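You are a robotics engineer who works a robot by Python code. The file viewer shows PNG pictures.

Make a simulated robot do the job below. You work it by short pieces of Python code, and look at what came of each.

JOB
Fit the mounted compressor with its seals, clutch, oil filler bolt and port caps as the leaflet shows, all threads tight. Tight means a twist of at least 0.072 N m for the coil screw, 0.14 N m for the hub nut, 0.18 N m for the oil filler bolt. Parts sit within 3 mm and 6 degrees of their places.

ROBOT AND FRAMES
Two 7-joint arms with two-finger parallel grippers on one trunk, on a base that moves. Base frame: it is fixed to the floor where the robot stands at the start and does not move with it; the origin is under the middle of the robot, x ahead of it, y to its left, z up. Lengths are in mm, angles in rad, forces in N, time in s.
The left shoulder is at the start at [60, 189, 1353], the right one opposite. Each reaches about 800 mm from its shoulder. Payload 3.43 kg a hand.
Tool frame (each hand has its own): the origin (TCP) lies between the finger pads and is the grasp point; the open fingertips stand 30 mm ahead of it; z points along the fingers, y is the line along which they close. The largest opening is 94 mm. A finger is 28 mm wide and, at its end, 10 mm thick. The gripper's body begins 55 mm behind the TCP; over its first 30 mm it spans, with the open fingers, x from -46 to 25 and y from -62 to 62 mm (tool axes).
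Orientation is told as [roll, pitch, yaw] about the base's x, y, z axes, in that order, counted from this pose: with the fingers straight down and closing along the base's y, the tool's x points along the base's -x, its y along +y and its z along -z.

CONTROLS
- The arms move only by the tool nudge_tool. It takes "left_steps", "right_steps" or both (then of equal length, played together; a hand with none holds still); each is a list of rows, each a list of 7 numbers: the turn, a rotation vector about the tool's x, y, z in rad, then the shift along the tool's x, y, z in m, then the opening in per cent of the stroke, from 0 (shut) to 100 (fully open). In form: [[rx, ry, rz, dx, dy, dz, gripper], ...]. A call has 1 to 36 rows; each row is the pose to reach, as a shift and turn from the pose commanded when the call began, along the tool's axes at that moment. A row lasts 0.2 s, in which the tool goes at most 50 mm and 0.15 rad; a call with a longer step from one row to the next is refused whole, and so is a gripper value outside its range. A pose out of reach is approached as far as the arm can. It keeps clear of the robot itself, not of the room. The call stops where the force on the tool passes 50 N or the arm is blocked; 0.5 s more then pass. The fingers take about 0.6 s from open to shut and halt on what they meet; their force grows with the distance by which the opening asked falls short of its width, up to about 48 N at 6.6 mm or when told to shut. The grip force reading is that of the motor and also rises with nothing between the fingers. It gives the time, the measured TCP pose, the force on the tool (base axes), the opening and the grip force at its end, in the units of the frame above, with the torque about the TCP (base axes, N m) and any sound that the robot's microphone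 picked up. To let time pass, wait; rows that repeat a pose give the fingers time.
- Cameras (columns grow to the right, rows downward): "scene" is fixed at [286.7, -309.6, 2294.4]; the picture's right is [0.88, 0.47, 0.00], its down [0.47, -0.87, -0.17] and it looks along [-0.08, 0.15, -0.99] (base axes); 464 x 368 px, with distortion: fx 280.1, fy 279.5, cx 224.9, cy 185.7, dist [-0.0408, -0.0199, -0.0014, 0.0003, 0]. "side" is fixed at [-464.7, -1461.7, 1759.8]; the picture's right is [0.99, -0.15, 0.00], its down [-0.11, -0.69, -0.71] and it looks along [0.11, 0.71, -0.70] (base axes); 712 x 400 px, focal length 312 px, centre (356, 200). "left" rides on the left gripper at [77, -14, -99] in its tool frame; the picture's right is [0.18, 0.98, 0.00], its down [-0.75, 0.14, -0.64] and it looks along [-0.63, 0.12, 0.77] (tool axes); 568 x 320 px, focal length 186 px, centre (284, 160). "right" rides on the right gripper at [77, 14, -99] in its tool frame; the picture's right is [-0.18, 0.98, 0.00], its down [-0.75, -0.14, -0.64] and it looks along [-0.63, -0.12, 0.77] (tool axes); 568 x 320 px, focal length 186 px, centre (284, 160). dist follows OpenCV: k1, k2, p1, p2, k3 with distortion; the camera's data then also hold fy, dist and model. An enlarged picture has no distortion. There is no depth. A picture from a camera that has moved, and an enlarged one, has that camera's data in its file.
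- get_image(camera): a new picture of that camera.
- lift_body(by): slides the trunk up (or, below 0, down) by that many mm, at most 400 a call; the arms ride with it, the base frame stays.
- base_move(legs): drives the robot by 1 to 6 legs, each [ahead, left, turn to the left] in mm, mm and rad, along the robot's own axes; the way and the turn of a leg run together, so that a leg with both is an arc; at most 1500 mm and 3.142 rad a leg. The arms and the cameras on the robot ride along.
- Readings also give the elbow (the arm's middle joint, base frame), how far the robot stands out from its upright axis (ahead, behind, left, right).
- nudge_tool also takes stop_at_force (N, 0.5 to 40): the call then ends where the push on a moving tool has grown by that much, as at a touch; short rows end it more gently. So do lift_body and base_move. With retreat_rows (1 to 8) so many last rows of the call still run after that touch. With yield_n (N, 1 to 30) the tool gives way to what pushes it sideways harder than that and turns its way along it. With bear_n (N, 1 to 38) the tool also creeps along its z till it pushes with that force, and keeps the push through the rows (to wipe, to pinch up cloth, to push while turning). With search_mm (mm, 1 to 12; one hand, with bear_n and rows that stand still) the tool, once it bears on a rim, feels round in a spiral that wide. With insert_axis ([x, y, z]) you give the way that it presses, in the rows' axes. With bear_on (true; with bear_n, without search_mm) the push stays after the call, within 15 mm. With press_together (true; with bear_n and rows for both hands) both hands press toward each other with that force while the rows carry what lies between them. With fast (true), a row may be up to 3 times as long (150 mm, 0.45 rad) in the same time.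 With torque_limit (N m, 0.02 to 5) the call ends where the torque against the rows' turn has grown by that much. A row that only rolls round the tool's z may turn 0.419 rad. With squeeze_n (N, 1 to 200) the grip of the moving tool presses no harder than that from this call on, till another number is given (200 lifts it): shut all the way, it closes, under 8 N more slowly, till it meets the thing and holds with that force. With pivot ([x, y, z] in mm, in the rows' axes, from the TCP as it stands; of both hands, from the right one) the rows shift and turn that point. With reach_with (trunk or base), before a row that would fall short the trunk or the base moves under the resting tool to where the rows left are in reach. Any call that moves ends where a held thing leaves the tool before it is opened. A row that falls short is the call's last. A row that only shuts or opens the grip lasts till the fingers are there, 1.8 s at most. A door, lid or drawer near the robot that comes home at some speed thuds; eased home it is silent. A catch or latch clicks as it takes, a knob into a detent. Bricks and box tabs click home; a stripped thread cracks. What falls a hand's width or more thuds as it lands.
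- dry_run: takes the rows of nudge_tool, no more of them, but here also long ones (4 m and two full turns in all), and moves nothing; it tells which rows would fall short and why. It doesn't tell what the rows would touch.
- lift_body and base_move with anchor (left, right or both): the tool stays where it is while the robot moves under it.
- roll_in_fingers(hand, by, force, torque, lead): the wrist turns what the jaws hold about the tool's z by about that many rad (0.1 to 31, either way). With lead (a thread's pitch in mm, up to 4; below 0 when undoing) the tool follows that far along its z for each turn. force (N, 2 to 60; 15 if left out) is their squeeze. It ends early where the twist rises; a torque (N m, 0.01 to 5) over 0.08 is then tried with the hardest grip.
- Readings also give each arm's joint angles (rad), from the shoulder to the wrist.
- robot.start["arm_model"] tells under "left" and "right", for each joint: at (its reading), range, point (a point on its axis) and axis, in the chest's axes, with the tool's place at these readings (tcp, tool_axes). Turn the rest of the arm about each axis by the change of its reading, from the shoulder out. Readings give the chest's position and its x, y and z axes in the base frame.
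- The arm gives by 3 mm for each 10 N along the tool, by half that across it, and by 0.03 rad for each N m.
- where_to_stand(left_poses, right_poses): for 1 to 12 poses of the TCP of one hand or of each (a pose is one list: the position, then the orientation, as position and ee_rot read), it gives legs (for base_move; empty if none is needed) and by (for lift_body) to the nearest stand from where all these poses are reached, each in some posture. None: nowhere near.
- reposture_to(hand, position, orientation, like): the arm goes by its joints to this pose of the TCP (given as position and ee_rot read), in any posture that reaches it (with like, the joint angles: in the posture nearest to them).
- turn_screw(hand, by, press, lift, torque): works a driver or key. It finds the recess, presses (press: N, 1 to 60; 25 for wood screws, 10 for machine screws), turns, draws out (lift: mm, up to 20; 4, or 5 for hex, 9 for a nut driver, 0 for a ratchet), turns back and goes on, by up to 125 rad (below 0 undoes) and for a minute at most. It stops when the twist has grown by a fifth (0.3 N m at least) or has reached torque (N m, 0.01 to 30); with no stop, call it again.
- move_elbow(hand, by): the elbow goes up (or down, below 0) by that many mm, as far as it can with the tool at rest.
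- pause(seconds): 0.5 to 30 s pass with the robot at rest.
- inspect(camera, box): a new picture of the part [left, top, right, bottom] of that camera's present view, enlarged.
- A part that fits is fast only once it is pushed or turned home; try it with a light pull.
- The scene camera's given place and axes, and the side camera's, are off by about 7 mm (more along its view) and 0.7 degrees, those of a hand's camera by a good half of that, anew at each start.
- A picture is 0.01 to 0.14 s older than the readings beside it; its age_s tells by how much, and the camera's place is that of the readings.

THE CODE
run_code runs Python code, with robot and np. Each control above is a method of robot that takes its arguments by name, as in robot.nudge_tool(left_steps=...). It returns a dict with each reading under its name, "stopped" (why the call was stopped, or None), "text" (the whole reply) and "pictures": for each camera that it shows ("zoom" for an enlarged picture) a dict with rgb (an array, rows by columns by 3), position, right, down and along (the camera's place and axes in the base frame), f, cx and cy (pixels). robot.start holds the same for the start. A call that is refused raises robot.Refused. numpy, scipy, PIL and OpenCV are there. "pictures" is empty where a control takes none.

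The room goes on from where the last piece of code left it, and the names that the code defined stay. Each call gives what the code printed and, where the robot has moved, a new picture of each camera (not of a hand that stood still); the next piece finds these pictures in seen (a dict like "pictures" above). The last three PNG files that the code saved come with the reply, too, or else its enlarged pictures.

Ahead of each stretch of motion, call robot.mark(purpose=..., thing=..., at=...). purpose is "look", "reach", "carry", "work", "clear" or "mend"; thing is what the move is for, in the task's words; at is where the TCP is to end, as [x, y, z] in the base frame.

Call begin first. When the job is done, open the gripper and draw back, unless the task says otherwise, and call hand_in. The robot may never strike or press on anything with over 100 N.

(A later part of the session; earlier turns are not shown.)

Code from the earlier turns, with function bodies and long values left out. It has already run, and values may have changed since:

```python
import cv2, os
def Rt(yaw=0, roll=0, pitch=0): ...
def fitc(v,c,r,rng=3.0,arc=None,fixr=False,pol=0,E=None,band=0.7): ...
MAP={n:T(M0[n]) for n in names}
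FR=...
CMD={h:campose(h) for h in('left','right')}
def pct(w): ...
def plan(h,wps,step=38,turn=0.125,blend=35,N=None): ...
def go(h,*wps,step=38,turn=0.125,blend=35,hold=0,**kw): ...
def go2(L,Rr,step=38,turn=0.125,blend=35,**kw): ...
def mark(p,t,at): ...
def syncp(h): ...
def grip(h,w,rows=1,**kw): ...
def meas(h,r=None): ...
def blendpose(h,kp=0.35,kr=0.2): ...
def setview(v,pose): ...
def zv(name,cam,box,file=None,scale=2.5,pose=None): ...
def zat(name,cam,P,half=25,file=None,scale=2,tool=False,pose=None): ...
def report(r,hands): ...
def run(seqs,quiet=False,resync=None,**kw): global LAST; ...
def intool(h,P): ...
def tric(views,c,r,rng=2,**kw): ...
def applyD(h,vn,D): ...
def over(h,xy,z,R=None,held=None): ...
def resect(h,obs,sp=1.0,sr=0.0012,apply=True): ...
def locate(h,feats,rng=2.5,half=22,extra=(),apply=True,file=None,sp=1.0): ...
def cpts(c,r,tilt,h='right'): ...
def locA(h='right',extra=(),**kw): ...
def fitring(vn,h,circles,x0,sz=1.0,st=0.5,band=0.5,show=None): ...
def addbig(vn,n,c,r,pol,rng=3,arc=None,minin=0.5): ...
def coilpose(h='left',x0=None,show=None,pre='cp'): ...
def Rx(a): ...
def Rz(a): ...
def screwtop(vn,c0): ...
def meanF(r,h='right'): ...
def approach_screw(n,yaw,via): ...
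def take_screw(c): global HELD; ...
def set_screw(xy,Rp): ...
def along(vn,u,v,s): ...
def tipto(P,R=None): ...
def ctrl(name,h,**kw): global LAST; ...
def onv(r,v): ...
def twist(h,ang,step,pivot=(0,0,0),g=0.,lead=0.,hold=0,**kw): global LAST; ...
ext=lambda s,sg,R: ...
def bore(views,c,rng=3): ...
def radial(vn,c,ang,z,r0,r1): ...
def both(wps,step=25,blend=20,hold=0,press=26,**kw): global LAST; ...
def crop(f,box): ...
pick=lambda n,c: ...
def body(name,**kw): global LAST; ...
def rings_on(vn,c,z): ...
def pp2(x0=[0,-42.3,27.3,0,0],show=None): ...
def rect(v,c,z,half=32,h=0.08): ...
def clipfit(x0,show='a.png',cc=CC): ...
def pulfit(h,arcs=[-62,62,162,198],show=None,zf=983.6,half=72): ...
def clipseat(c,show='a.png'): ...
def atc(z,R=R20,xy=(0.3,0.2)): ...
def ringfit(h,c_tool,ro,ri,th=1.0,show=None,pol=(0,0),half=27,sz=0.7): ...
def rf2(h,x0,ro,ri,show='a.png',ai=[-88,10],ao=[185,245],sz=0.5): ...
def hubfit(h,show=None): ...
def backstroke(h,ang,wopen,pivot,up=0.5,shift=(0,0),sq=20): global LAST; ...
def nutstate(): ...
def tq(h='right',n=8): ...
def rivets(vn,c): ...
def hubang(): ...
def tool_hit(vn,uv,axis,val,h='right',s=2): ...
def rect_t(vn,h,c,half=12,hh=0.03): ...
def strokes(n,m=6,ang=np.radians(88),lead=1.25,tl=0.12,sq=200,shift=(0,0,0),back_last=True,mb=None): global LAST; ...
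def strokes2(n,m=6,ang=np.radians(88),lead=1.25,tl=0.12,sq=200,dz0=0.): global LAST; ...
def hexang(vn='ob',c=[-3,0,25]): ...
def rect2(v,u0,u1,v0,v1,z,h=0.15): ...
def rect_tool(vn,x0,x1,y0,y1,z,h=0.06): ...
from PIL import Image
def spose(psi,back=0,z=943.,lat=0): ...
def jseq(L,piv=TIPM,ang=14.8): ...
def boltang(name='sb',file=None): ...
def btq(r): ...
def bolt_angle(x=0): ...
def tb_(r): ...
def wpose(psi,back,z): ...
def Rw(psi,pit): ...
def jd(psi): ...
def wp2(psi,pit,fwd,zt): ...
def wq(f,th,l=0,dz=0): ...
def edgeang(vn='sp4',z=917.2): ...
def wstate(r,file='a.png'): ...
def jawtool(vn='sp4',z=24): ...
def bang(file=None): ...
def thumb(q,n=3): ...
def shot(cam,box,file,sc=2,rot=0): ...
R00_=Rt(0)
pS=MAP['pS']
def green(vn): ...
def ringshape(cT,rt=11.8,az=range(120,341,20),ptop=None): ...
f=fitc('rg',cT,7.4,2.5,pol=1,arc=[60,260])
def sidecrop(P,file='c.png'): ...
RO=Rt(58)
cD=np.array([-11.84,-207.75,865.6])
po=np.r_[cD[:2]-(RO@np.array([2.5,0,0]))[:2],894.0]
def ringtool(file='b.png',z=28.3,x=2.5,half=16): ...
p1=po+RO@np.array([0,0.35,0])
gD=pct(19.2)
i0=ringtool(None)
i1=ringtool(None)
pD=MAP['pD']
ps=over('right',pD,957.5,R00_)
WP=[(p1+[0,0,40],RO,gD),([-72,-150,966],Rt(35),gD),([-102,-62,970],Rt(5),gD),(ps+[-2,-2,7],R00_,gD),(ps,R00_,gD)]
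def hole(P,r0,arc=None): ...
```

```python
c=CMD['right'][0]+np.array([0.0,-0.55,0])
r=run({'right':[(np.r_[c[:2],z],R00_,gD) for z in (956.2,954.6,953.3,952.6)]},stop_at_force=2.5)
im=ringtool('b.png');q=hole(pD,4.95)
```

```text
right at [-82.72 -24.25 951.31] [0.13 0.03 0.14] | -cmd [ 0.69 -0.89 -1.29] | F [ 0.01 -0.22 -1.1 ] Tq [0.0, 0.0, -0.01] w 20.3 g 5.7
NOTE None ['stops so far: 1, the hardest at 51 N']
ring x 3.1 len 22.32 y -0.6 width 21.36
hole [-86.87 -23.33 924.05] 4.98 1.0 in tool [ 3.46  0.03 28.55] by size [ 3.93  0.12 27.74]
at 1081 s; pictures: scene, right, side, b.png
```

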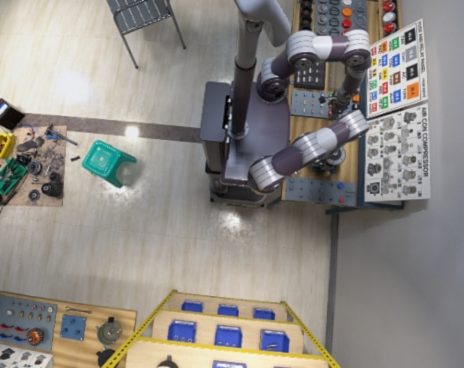

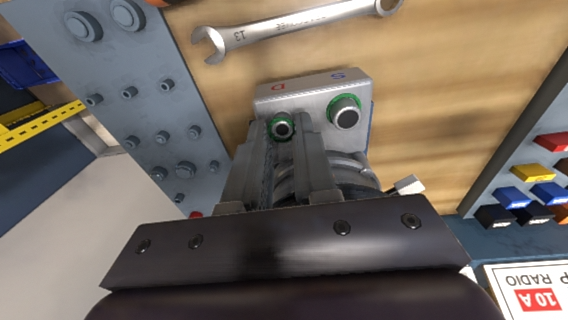

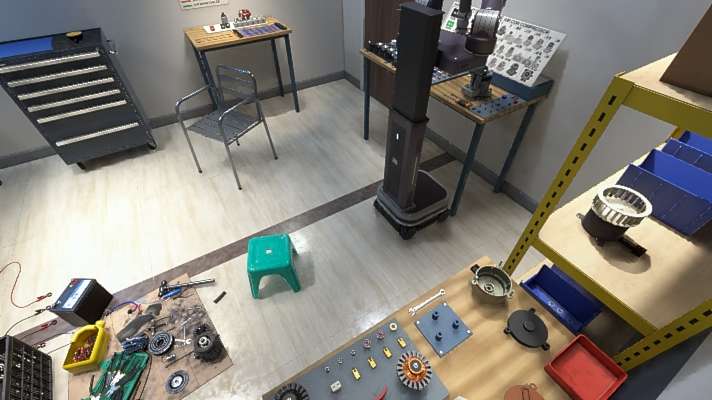

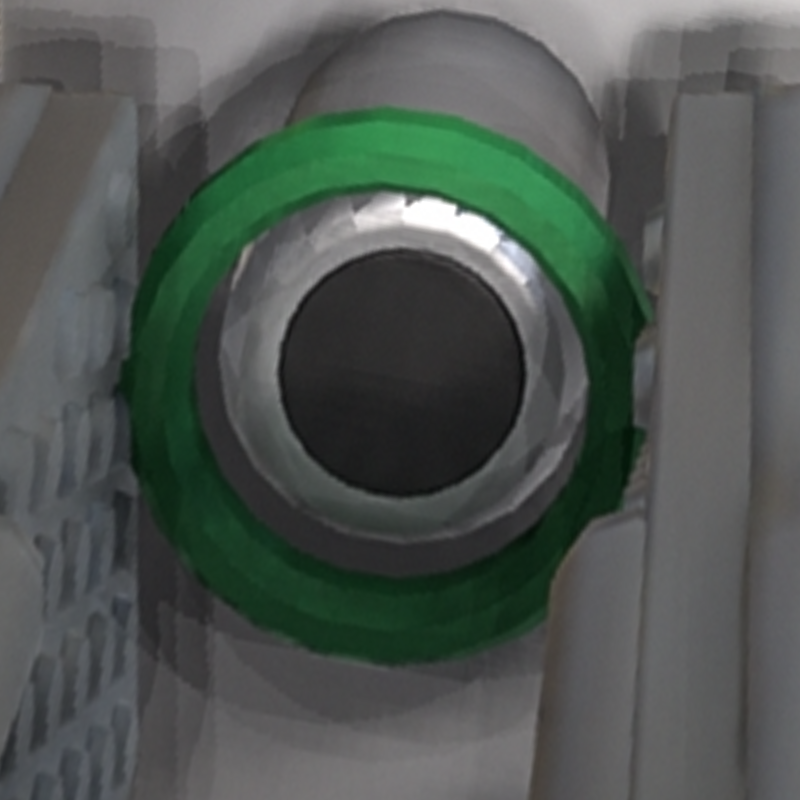

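```python
c=CMD['right'][0]+np.array([-0.5,0.35,0])
r=run({'right':[(np.r_[c[:2],z],R00_,gD) for z in (952.4,951,949.4,947.6,945.8,944,942.4,941.4)]},stop_at_force=3)
im=ringtool('b.png')
c=CMD['right'][0].copy()
mark('clear','small O-ring',c+[0,0,25])
r=run({'right':[(c,CMD['right'][1],pct(27))]*2})
zat('rg','right',[3,0,28],27,'a.png',tool=True)
```

```text
right at [-84.44 -23.83 948.66] [0.1  0.13 0.16] | -cmd [-0.53 -0.82  7.26] | F [-0.8  -0.86 -0.2 ] Tq [-0.043, -0.025, 0.02] w 19.8 g 2.1
NOTE stopped in row 5 (right hand): the force on the tool changed by as much as was asked; the commanded pose now lies on the row's line, as far along as the tool got ['stops so far: 1, the hardest at 51 N', "stopped in row 5 (right hand): the force on the tool changed by as much as was asked; the commanded pose now lies on the row's line, as far along as the tool got"]
ring x 1.56 len 24.52 y -0.82 width 21.16
right at [-84.21 -23.98 948.99] [0.02 0.15 0.16] | -cmd [ 0.23 -0.15  0.32] | F [-0.59 -0.62 -0.3 ] Tq [-0.004, -0.009, 0.03] w 26.8 g 0.0
NOTE None ['stops so far: 1, the hardest at 51 N']
at 1084 s; pictures: scene, right, side, b.png, a.png
```

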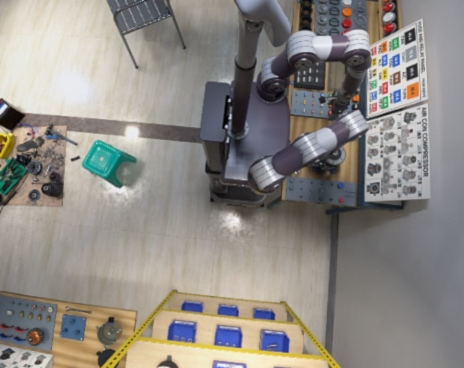

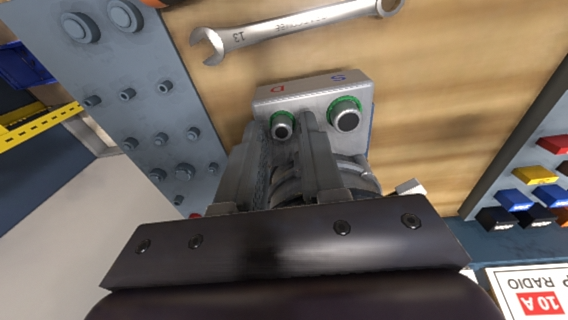

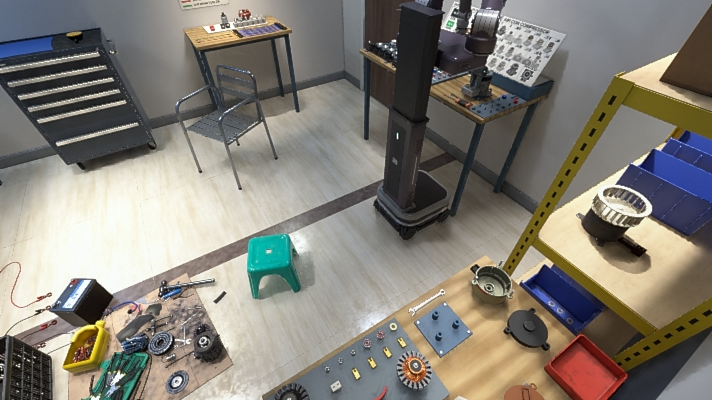

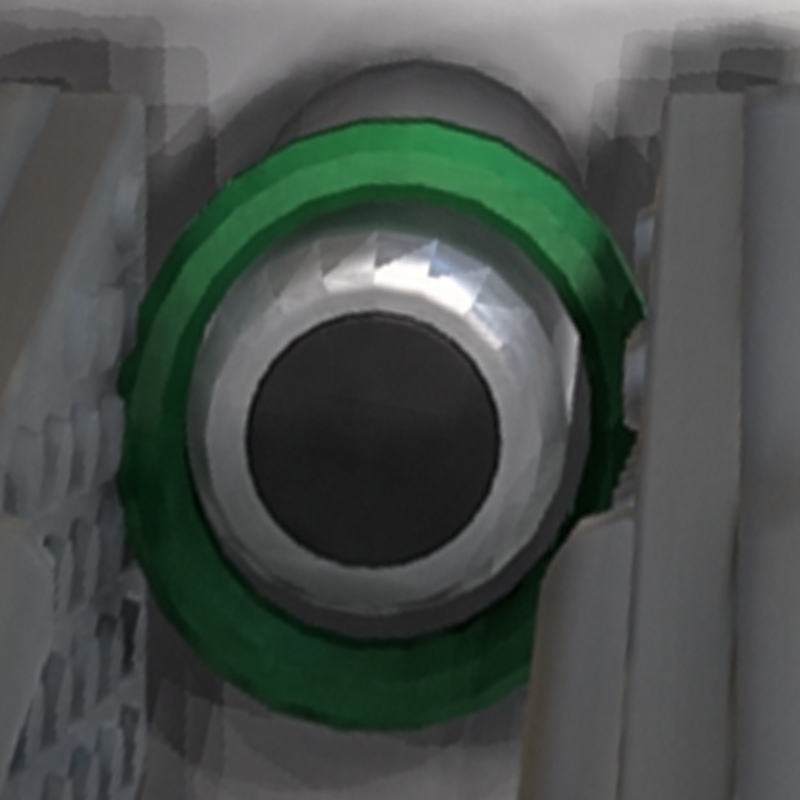

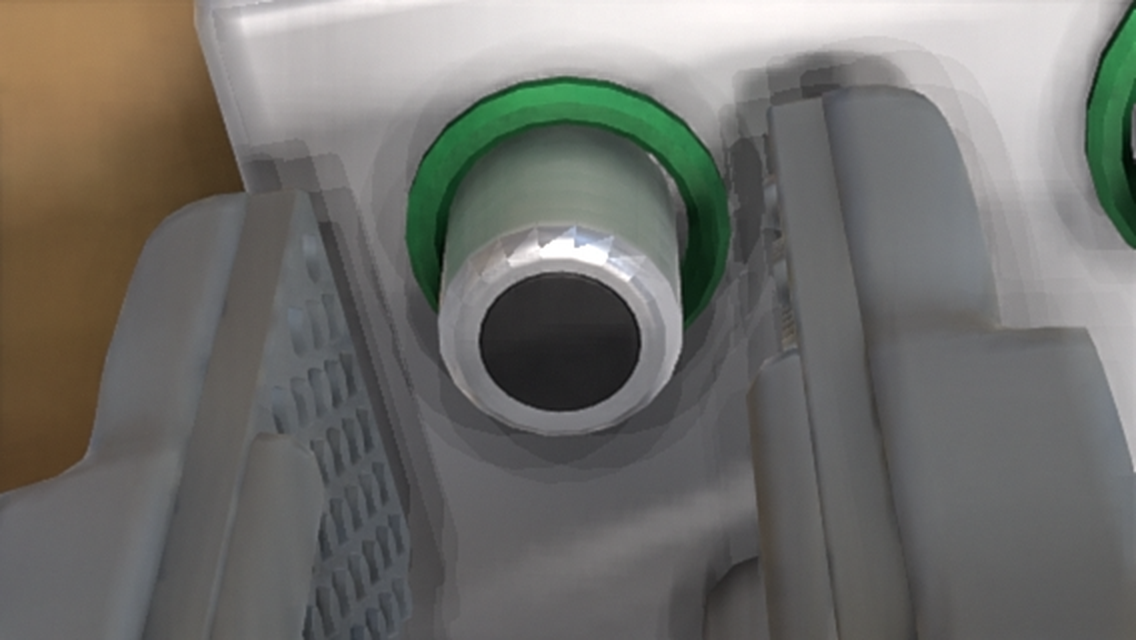

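```python
c=CMD['right'][0].copy()
pc=np.r_[MAP['blue'][:2]-(R00_@np.array([2.,0,0]))[:2],890.]
mark('reach','blue cap',pc)
r=go('right',(c+[-3,-1,18],R00_,pct(27)),([-98,-75,968],R00_,pct(34)),([-35,-135,962],R00_,pct(38)),(pc+[-12,-4,48],R00_,pct(38)),(pc+[0,0,19],R00_,pct(38)),step=34,blend=16)
zat('cp','right',MAP['blue'],27,'a.png')
print(FR['blue'],FR['red'])
f=fitc('cp',MAP['blue'],FR['blue'][0],3,pol=FR['blue'][1]);print(f['c'],f['r'],f['inl'])
Image.fromarray(np.hstack([rect('cp',MAP['blue'],870.47,18,0.05),cv2.resize(f['vis'],(720,720))])).save('b.png')
```

```text
right at [  88.45 -133.22  908.96] [ 0.23 -0.11 -0.12] | -cmd [ 1.4  -0.62 -0.04] | F [-0.59  0.14 -0.1 ] Tq [0.005, -0.013, 0.02] w 37.7 g 0.0
NOTE None ['stops so far: 1, the hardest at 51 N']
Traceback (most recent call last):
  File "code277", line 6, in <module>
    print(FR['blue'],FR['red'])
          ~~^^^^^^^^
KeyError: 'blue'
at 1087 s; pictures: scene, right, side, a.png
```

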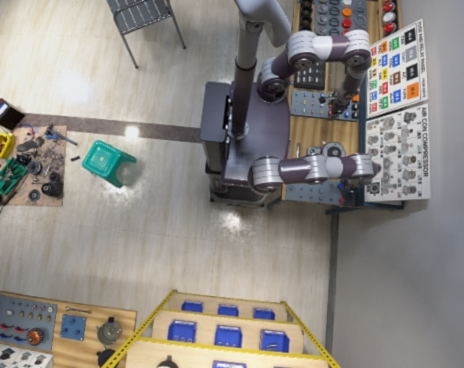

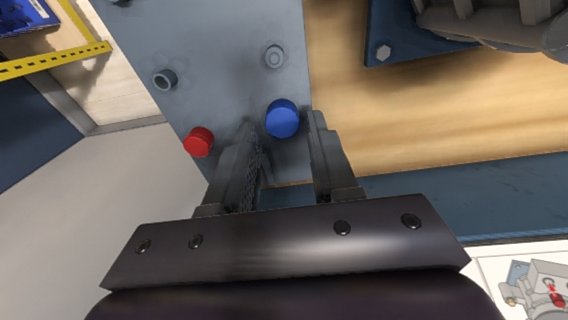

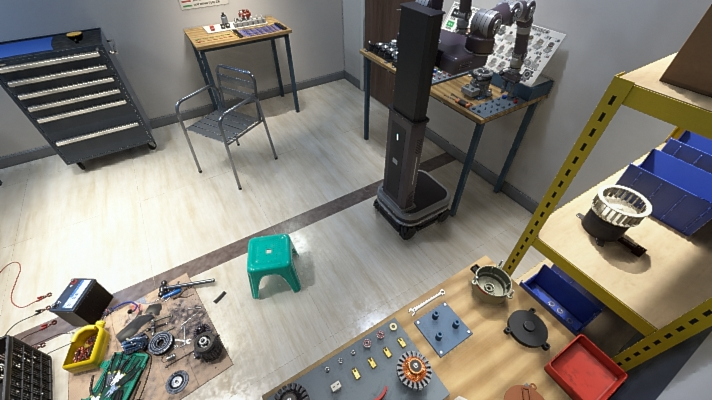

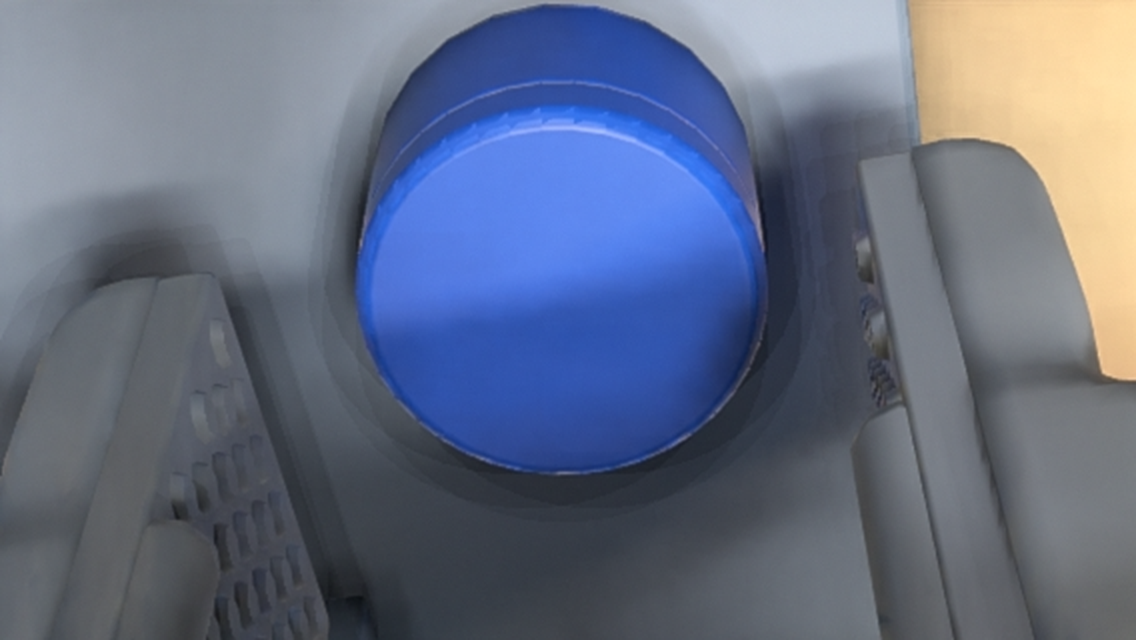

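```python
f=fitc('cp',MAP['blue'],12.4,3,pol=0,band=0.5);print(f['c'],f['r'],f['inl'])
f2=fitc('cp',np.r_[f['c'][:2],855.1],13.4,1.5,arc=[115,230],pol=1);print(f2['c'],f2['r'],f2['inl'])
Image.fromarray(np.hstack([cv2.resize(f['vis'],(600,600)),cv2.resize(f2['vis'],(600,600))])).save('b.png')
```

```text
[  84.44 -132.89  870.47] 12.82058837648107 0.8083333333333333
[  83.21 -132.65  855.1 ] 13.355297118411205 1.0
at 1087 s; pictures: b.png
```

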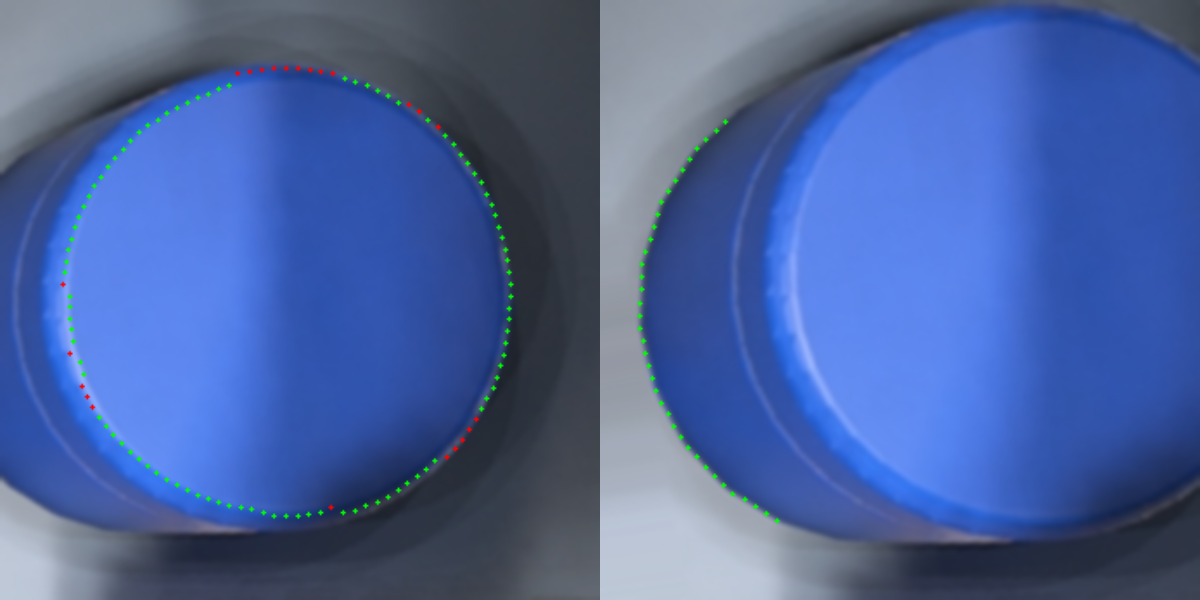

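```python
pc=np.array([83.3+2,-132.7,890.3])
r=run({'right':[(pc+[0,0,d],R00_,pct(35)) for d in (14,7,2,0)]},stop_at_force=5)
r=run({'right':[(pc,R00_,0.)]*2},squeeze_n=25)
def capfit(ro,x0=(2,0,35.2),show='b.png',half=30):
    zat('cp','right',[x0[0],x0[1],x0[2]-8],half,'a.png',tool=True)
    return fitring('cp','right',[(ro,0,[-62,50],0)],np.r_[x0,0,0],sz=0.05,st=[.001,.001],band=1.2,show=show)
zat('cp','right',[2,0,27],30,'a.png',tool=True)
Image.fromarray(rect_t('cp','right',[2,0,35.2],half=18,hh=0.05)).save('b.png')
```

```text
right at [  86.33 -133.54  890.42] [-0.02 -0.34 -0.15] | -cmd [ 1.03 -0.84  0.12] | F [0.16 0.37 0.2 ] Tq [0.028, -0.012, 0.02] w 34.5 g 0.0
NOTE None ['stops so far: 1, the hardest at 51 N']
right at [  86.36 -133.1   890.44] [-0.02 -0.19 -0.1 ] | -cmd [ 1.06 -0.4   0.14] | F [-0.43 -0.25 -0.8 ] Tq [0.037, -0.016, 0.04] w 25.8 g 22.0
NOTE None ['stops so far: 1, the hardest at 51 N']
at 1089 s; pictures: scene, right, side, a.png, b.png
```

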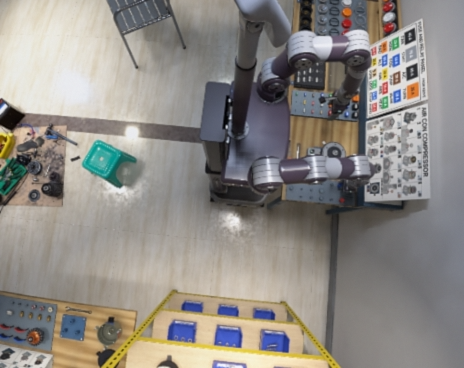

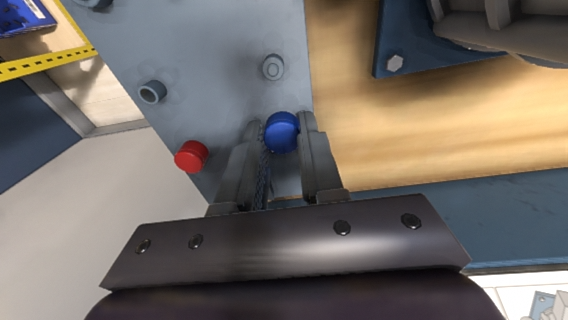

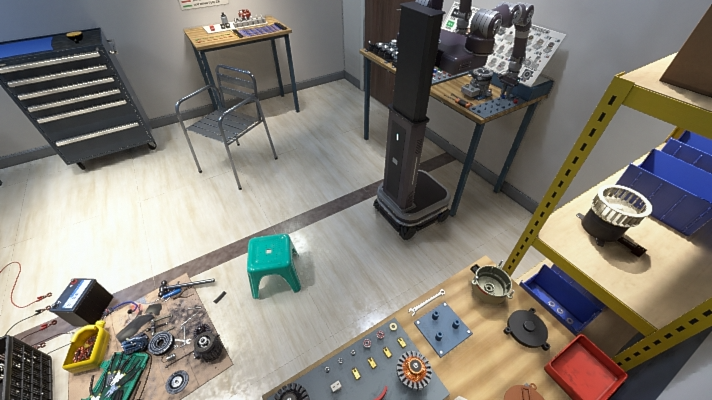

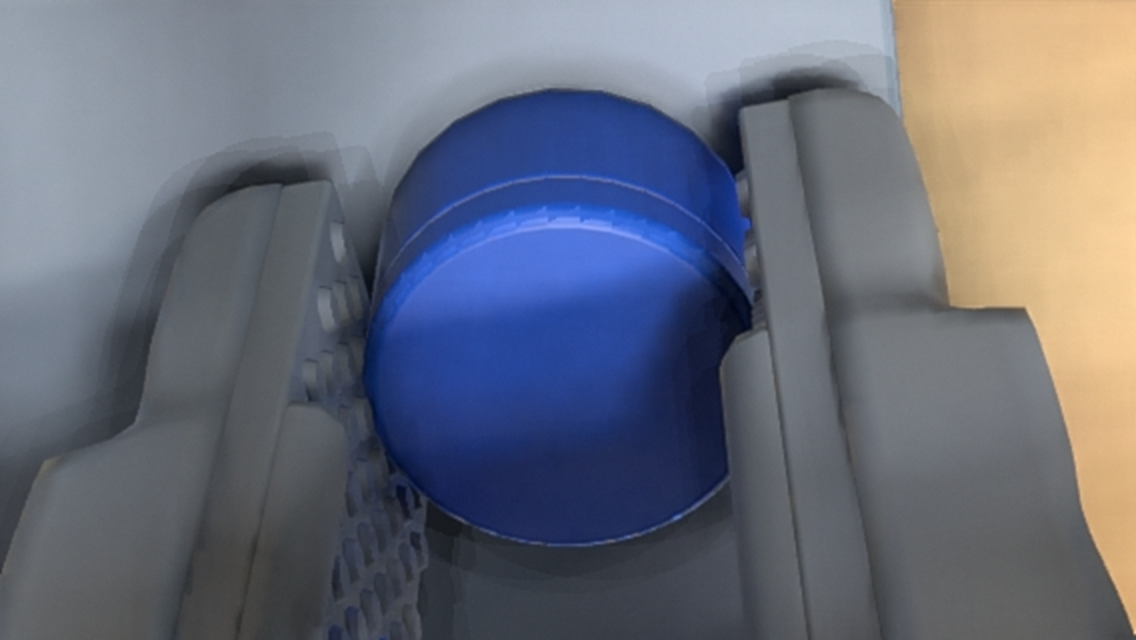

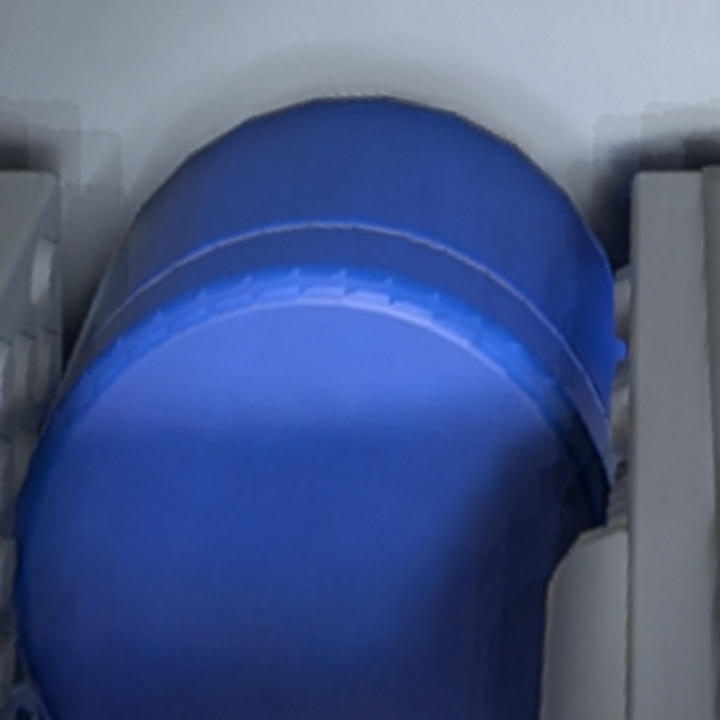

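```python
x=fitring('cp','right',[(13.36,0,[-60,45],1)],[1.8,0,35.2,0,0],sz=0.05,st=[.001,.001],band=1.0)
HELD=x[:3].copy();ps=over('right',pS,965.5,R00_)
WP=[(pc+[0,0,35],R00_,0),([25,-135,958],R00_,0),([-70,-118,974],R00_,0),([-104,-45,976],R00_,0),([-97,16,975],R00_,0),(ps,R00_,0)]
s=plan('right',WP,step=34,blend=18)
print(min(np.hypot(*(p+np.array([[x_,y_,0] for x_ in(-14,14) for y_ in(-29,-12,0,12,29)])@R.T)[:,:2].T).min() for p,R,g_ in s))
mark('carry','blue cap',over('right',pS,946.5,R00_))
r=go('right',*WP,step=34,blend=18)
zat('cp','right',[2,0,36],32,'a.png',tool=True)
x=fitring('cp','right',[(13.36,0,[-60,45],0)],np.r_[HELD,0,0],sz=0.05,st=[.001,.001],band=1.0)
zat('rg','right',pD,27);q=hole(pD,4.95)
sidecrop([-86.5,23.9,925])
```

```text
ring in tool [ 1.86 -0.04 35.2 ] tilt [ 0. -0.] rms 0.025
70.82862556886327
right at [-82.46  24.94 965.7 ] [-0.14 -0.17 -0.14] | -cmd [2.18 1.03 0.2 ] | F [ 0.83  0.41 -0.7 ] Tq [0.03, 0.02, 0.0] w 25.8 g 21.8
NOTE None ['stops so far: 1, the hardest at 51 N']
ring in tool [ 1.96 -0.09 35.2 ] tilt [-0. -0.] rms 0.165
hole [-88.57 -24.9  924.05] 4.95 1.0 in tool [  3.92 -48.8   41.45] by size [  3.87 -48.84  41.54]
at 1092 s; pictures: scene, right, side, a.png, c.png
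```

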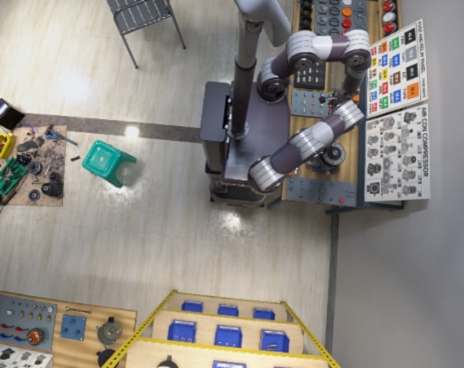

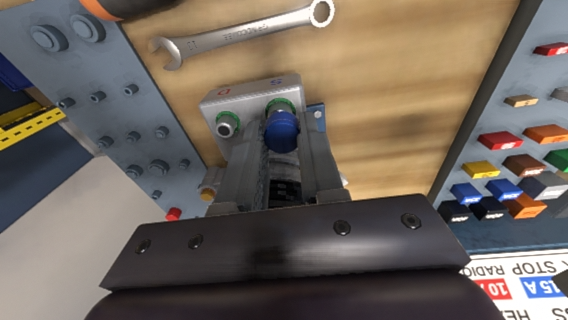

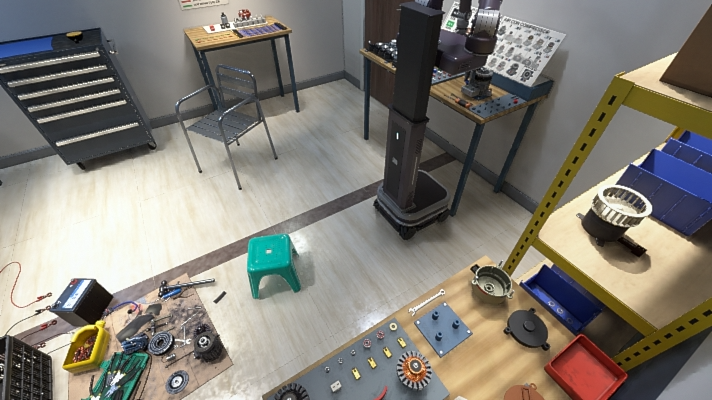

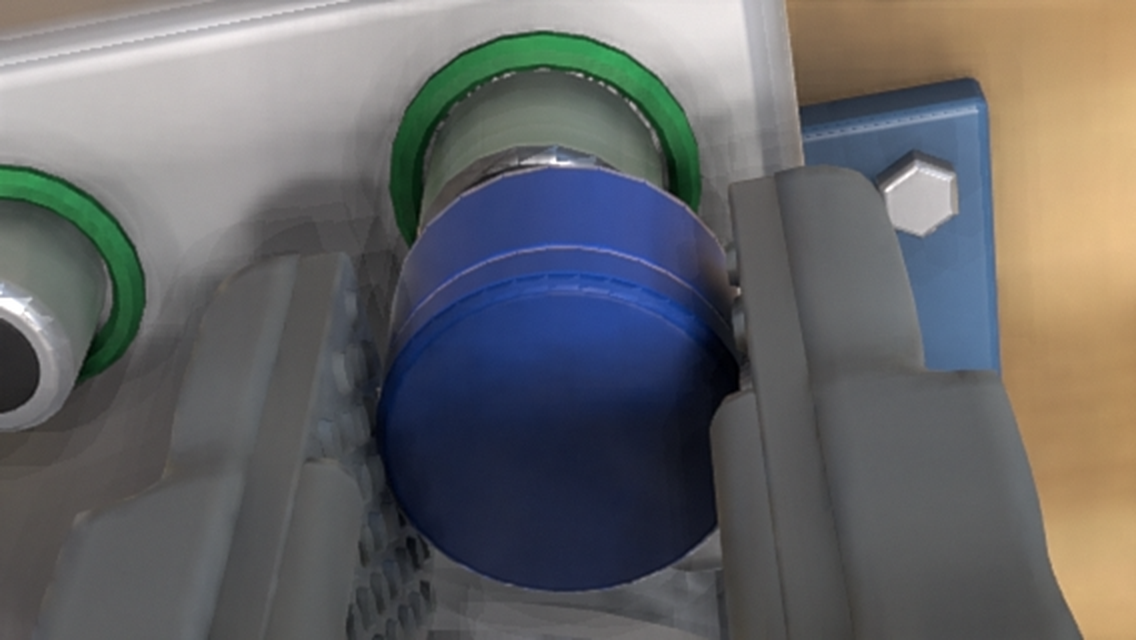

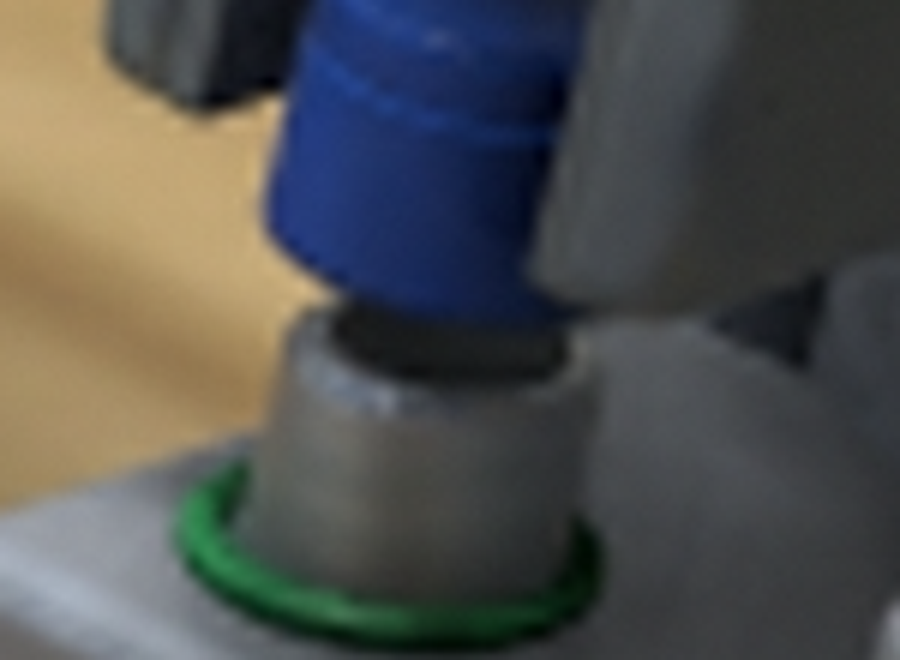

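```python
import inspect as _ins
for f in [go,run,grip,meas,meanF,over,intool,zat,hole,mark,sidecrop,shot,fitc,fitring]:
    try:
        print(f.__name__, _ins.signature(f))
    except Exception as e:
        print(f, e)
print(CMD['right'], HELD, pS, pD)
zat('rg','right',pD,27)
print(hole(pD,4.95))
zat('cp','right',[2,0,36],32,'cp.png',tool=True)
```

```text
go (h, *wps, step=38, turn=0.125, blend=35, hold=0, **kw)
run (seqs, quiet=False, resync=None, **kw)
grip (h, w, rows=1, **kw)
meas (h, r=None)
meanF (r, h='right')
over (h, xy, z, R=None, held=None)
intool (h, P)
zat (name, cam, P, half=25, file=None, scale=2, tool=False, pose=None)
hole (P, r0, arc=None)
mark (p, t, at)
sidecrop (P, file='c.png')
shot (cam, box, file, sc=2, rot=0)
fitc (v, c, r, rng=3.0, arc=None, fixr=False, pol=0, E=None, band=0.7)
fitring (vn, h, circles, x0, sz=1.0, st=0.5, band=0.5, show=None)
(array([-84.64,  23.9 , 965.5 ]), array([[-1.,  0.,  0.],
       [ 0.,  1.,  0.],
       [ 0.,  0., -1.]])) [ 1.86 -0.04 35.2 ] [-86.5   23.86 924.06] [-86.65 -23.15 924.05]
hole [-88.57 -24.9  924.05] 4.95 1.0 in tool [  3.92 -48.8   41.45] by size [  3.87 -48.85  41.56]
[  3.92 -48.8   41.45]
at 1092 s; pictures: cp.png
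```

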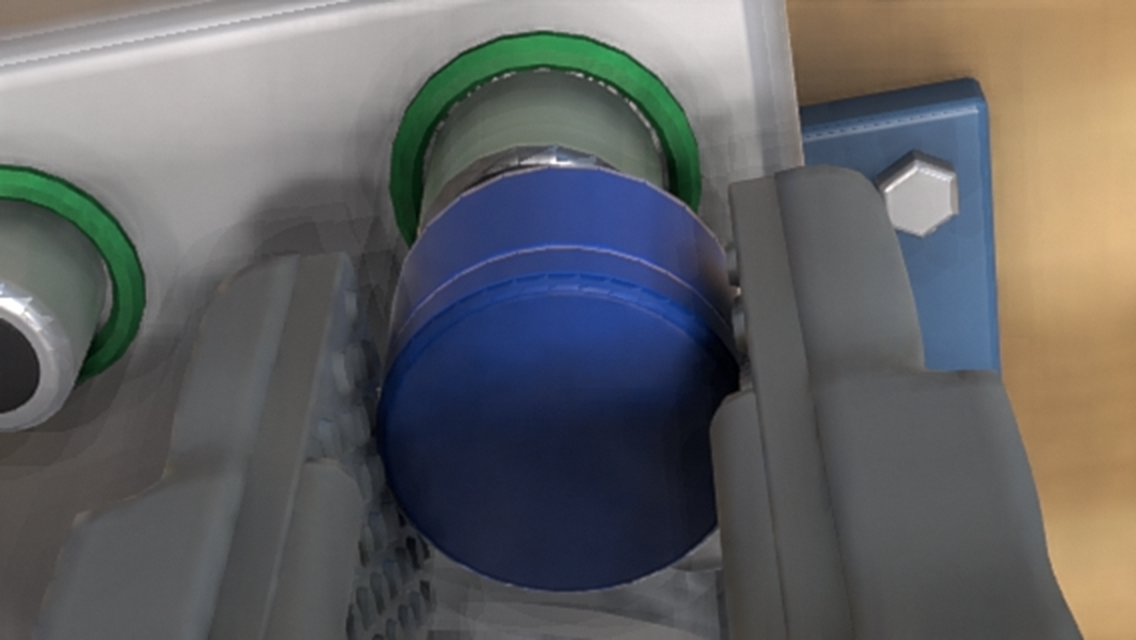

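```python
zat('s','right',[-86.5,22,915],24,'s.png')
for z in (910,):
    for r in (13.0,):
        print(fitc('s',[-88.4,22.1,z],r,1.5,arc=[-75,75],pol=1))
        print(fitc('s',[-88.4,22.1,z],r,1.5,arc=[105,255],pol=1))
print(fitring('cp','right',[(13.36,0,[-60,45],1)],[1.8,0,35.2,0,0],sz=0.05,st=[.001,.001],band=1.0))
print(meas('right'))
```

```text
{'c': array([-90.08,  21.87, 910.  ]), 'r': np.float64(13.27962268252101), 'inl': np.float64(0.3), 'vis': array([[[186, 182, 182],
        [186, 182, 182],
        [186, 182, 182],
        ...,
        [ 17,  31,  67],
        [ 19,  33,  68],
        [ 20,  33,  69]],

       [[186, 182, 182],
        [186, 182, 182],
        [186, 182, 182],
        ...,
        [ 18,  32,  67],
        [ 20,  33,  69],
        [ 21,  34,  69]],

       [[187, 182, 182],
        [186, 182, 182],
        [186, 182, 182],
        ...,
        [ 20,  33,  69],
        [ 22,  34,  70],
        [ 22,  35,  70]],

       ...,

       [[223, 218, 218],
        [223, 218, 218],
        [223, 218, 218],
        ...,
        [ 90,  90,  90],
        [ 90,  90,  90],
        [ 90,  90,  91]],

       [[223, 218, 218],
        [223, 218, 218],
        [223, 218, 218],
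        ...,
        [ 90,  90,  90],
        [ 90,  90,  90],
        [ 90,  90,  90]],

       [[223, 218, 218],
        [223, 218, 218],
        [223, 218, 218],
        ...,
        [ 90,  90,  90],
        [ 90,  90,  90],
        [ 90,  90,  90]]], shape=(331, 331, 3), dtype=uint8)}
{'c': array([-88.92,  22.33, 910.  ]), 'r': np.float64(13.143598896161723), 'inl': np.float64(1.0), 'vis': array([[[186, 182, 182],
        [186, 182, 182],
        [186, 182, 182],
        ...,
        [ 17,  31,  67],
        [ 19,  33,  68],
        [ 20,  33,  69]],

       [[186, 182, 182],
        [186, 182, 182],
        [186, 182, 182],
        ...,
        [ 18,  32,  67],
        [ 20,  33,  69],
        [ 21,  34,  69]],

       [[187, 182, 182],
        [186, 182, 182],
        [186, 182, 182],
        ...,
        [ 20,  33,  69],
        [ 22,  34,  70],
        [ 22,  35,  70]],

       ...,

       [[223, 218, 218],
        [223, 218, 218],
        [223, 218, 218],
        ...,
        [ 90,  90,  90],
        [ 90,  90,  90],
        [ 90,  90,  91]],

       [[223, 218, 218],
        [223, 218, 218],
        [223, 218, 218],
        ...,
        [ 90,  90,  90],
        [ 90,  90,  90],
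        [ 90,  90,  90]],

       [[223, 218, 218],
        [223, 218, 218],
        [223, 218, 218],
        ...,
        [ 90,  90,  90],
        [ 90,  90,  90],
        [ 90,  90,  90]]], shape=(331, 331, 3), dtype=uint8)}
ring in tool [ 1.65 -0.07 35.2 ] tilt [-0. -0.] rms 0.214
[ 1.65 -0.07 35.2  -0.   -0.  ]
(array([-82.46,  24.94, 965.7 ]), array([[-1.,  0.,  0.],
       [ 0.,  1., -0.],
       [-0., -0., -1.]]))
at 1092 s; pictures: s.png
```

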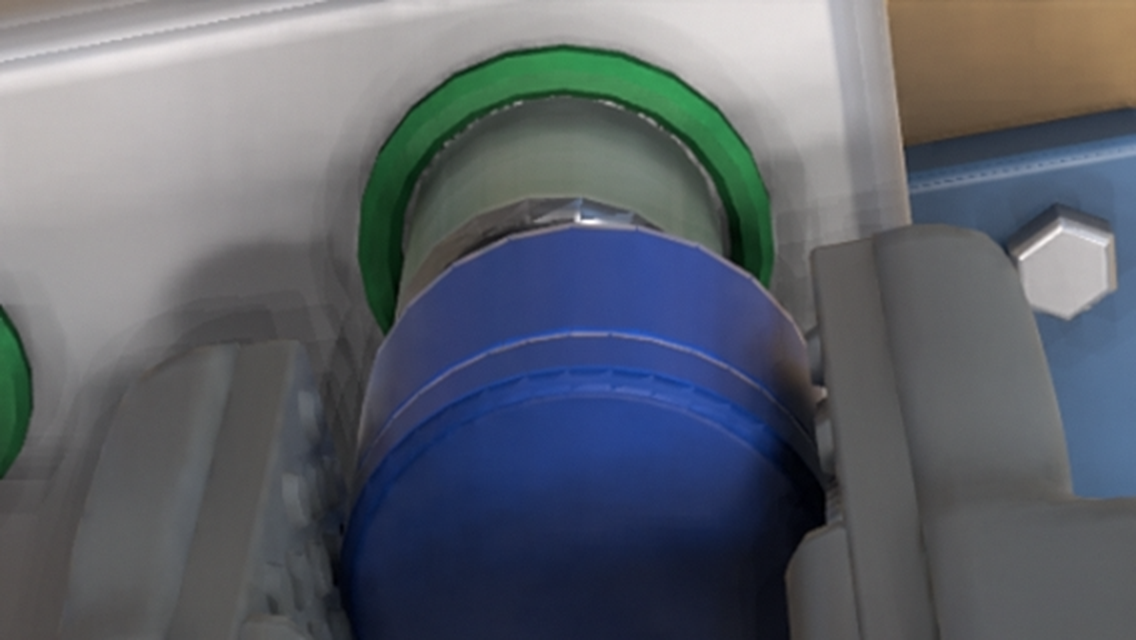

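```python
HELD=np.array([1.75,-0.05,35.2])
tg=np.array([-86.75,22.25,961.3])
mark('carry','blue cap onto port S',[tg[0],tg[1],946.7])
r=go('right',(tg,R00_,0),stop_at_force=4)
zat('rg','right',pD,27)
print(hole(pD,4.95))
zat('s','right',[-88,22,915],24,'s.png')
f=fitc('s',[-88.6,22.2,910],13.1,1.5,arc=[105,255],pol=1);print(f['c'],f['r'],f['inl'])
print(CMD['right'][0],meas('right')[0])
```

```text
right at [-85.97  23.19 961.52] [-0.11 -0.2  -0.08] | -cmd [0.78 0.94 0.22] | F [ 0.55 -0.23 -0.4 ] Tq [0.004, 0.009, 0.0] w 25.8 g 22.4
NOTE None ['stops so far: 1, the hardest at 51 N']
hole [-88.24 -24.63 924.05] 4.94 1.0 in tool [  1.49 -46.88  37.25] by size [  1.38 -46.97  37.44]
[  1.49 -46.88  37.25]
[-88.58  22.6  910.  ] 13.161003477337513 1.0
[-86.75  22.25 961.3 ] [-85.97  23.19 961.52]
at 1093 s; pictures: scene, right, side, s.png
```

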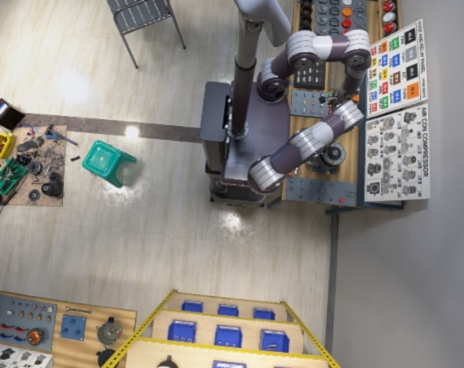

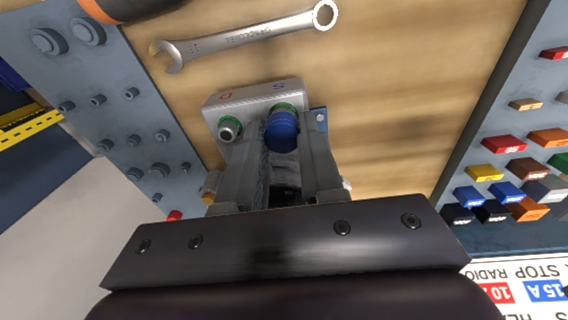

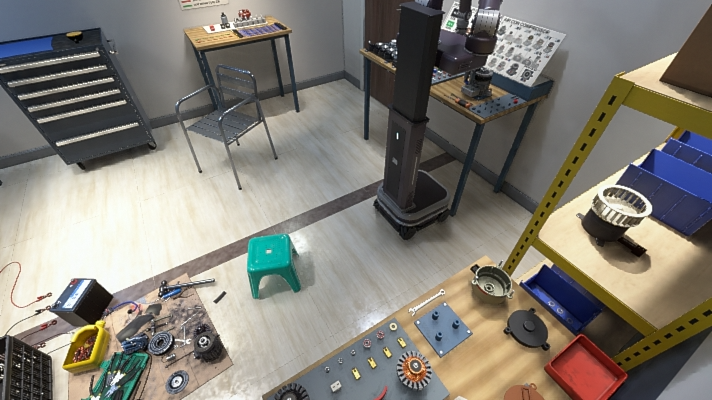

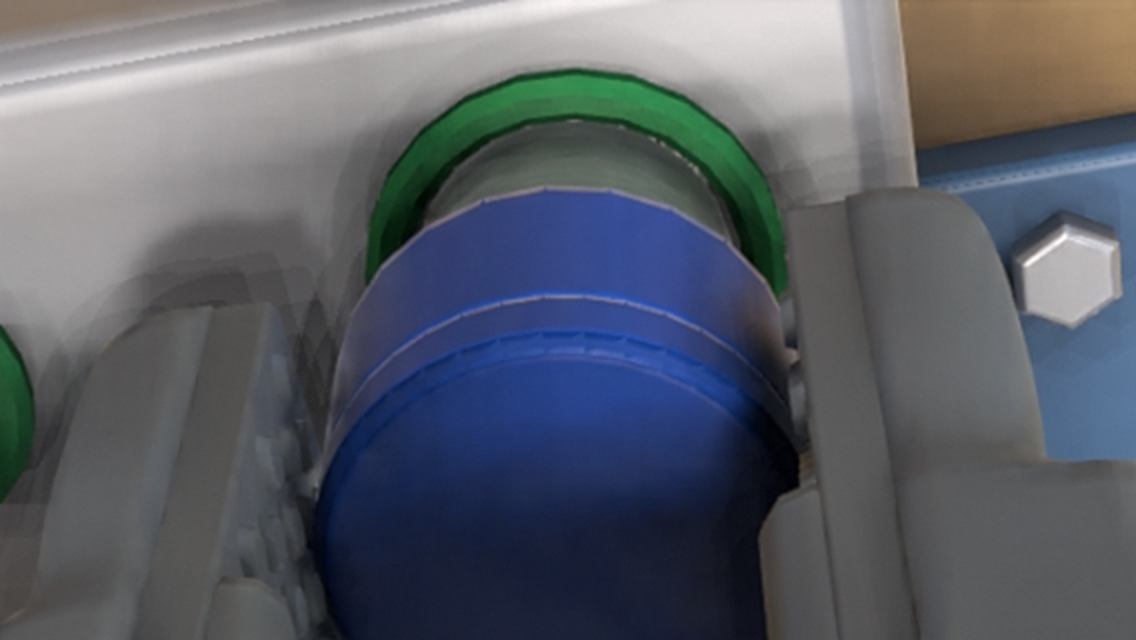

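```python
tg=np.array([-86.5,22.5,946.0])
rows=[(np.array([tg[0],tg[1],z]),R00_,0) for z in (959.5,957.5,955.5,953,950.5,948.5,947,946)]
r=run({'right':rows},stop_at_force=5)
print(r['text'][:900])
zat('s','right',[-88,22,915],24,'s.png')
print(CMD['right'][0],meas('right')[0])
```

```text
right at [-85.19  23.65 948.89] [-0.04 -0.19 -0.11] | -cmd [1.31 1.15 2.89] | F [0.08 0.18 0.2 ] Tq [-0.017, -0.015, -0.01] w 25.8 g 22.0
NOTE stopped in row 8 (right hand): the force on the tool changed by as much as was asked; the commanded pose now lies on the row's line, as far along as the tool got ['stops so far: 1, the hardest at 51 N', "stopped in row 8 (right hand): the force on the tool changed by as much as was asked; the commanded pose now lies on the row's line, as far along as the tool got"]
time: 1095.3
left_position: [454.1, 426.6, 1052.8]
left_ee_rot: [-0.003, -0.003, 0.403]
left_ft_force: [-0.2, -1.0, -0.6]
left_torque: [0.02, 0.0, 0.01]
left_grip_width: 69.8
left_grip_force: 0.0
left_joint angles: [0.094, 0.398, 0.845, 1.66, 0.016, 0.234, -0.103]
left_elbow: [363.7, 377.9, 1513.7]
right_position: [480.7, 249.8, 949.2]
right_ee_rot: [-0.002, -0.004, 0.4]
right_ft_force: [0.0, 0.2, 0.2]
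right_torque: [-0.01, -0.02, -0.01]
right_grip_width: 25.8
right_grip_force: 22.0
right_joint angles: [-0.702, 1.138, 0.175, 1.752, -0.044, 0.073, 0.74]
right_elbow: [451.2, 200.6, 1422.7]
right joints allow a turn about the tool's z of: [2.269, -3.84]
trunk travel left (down, up): [-921.0, 69.0]
robot x, y, heading: [186.3, 73.0, 0.394]
stands out: [428.0, 263.0, 270.0, 280.0]
chest position: [188.0, 78.7, 1347.9]
chest axes: [[0.9225, 0.3859, -0.0017], [-0.3859, 0.9225, -0.001], [0.0012,
[-85.19  23.65 948.89] [-85.19  23.65 948.89]
at 1095 s; pictures: scene, right, side, s.png
```

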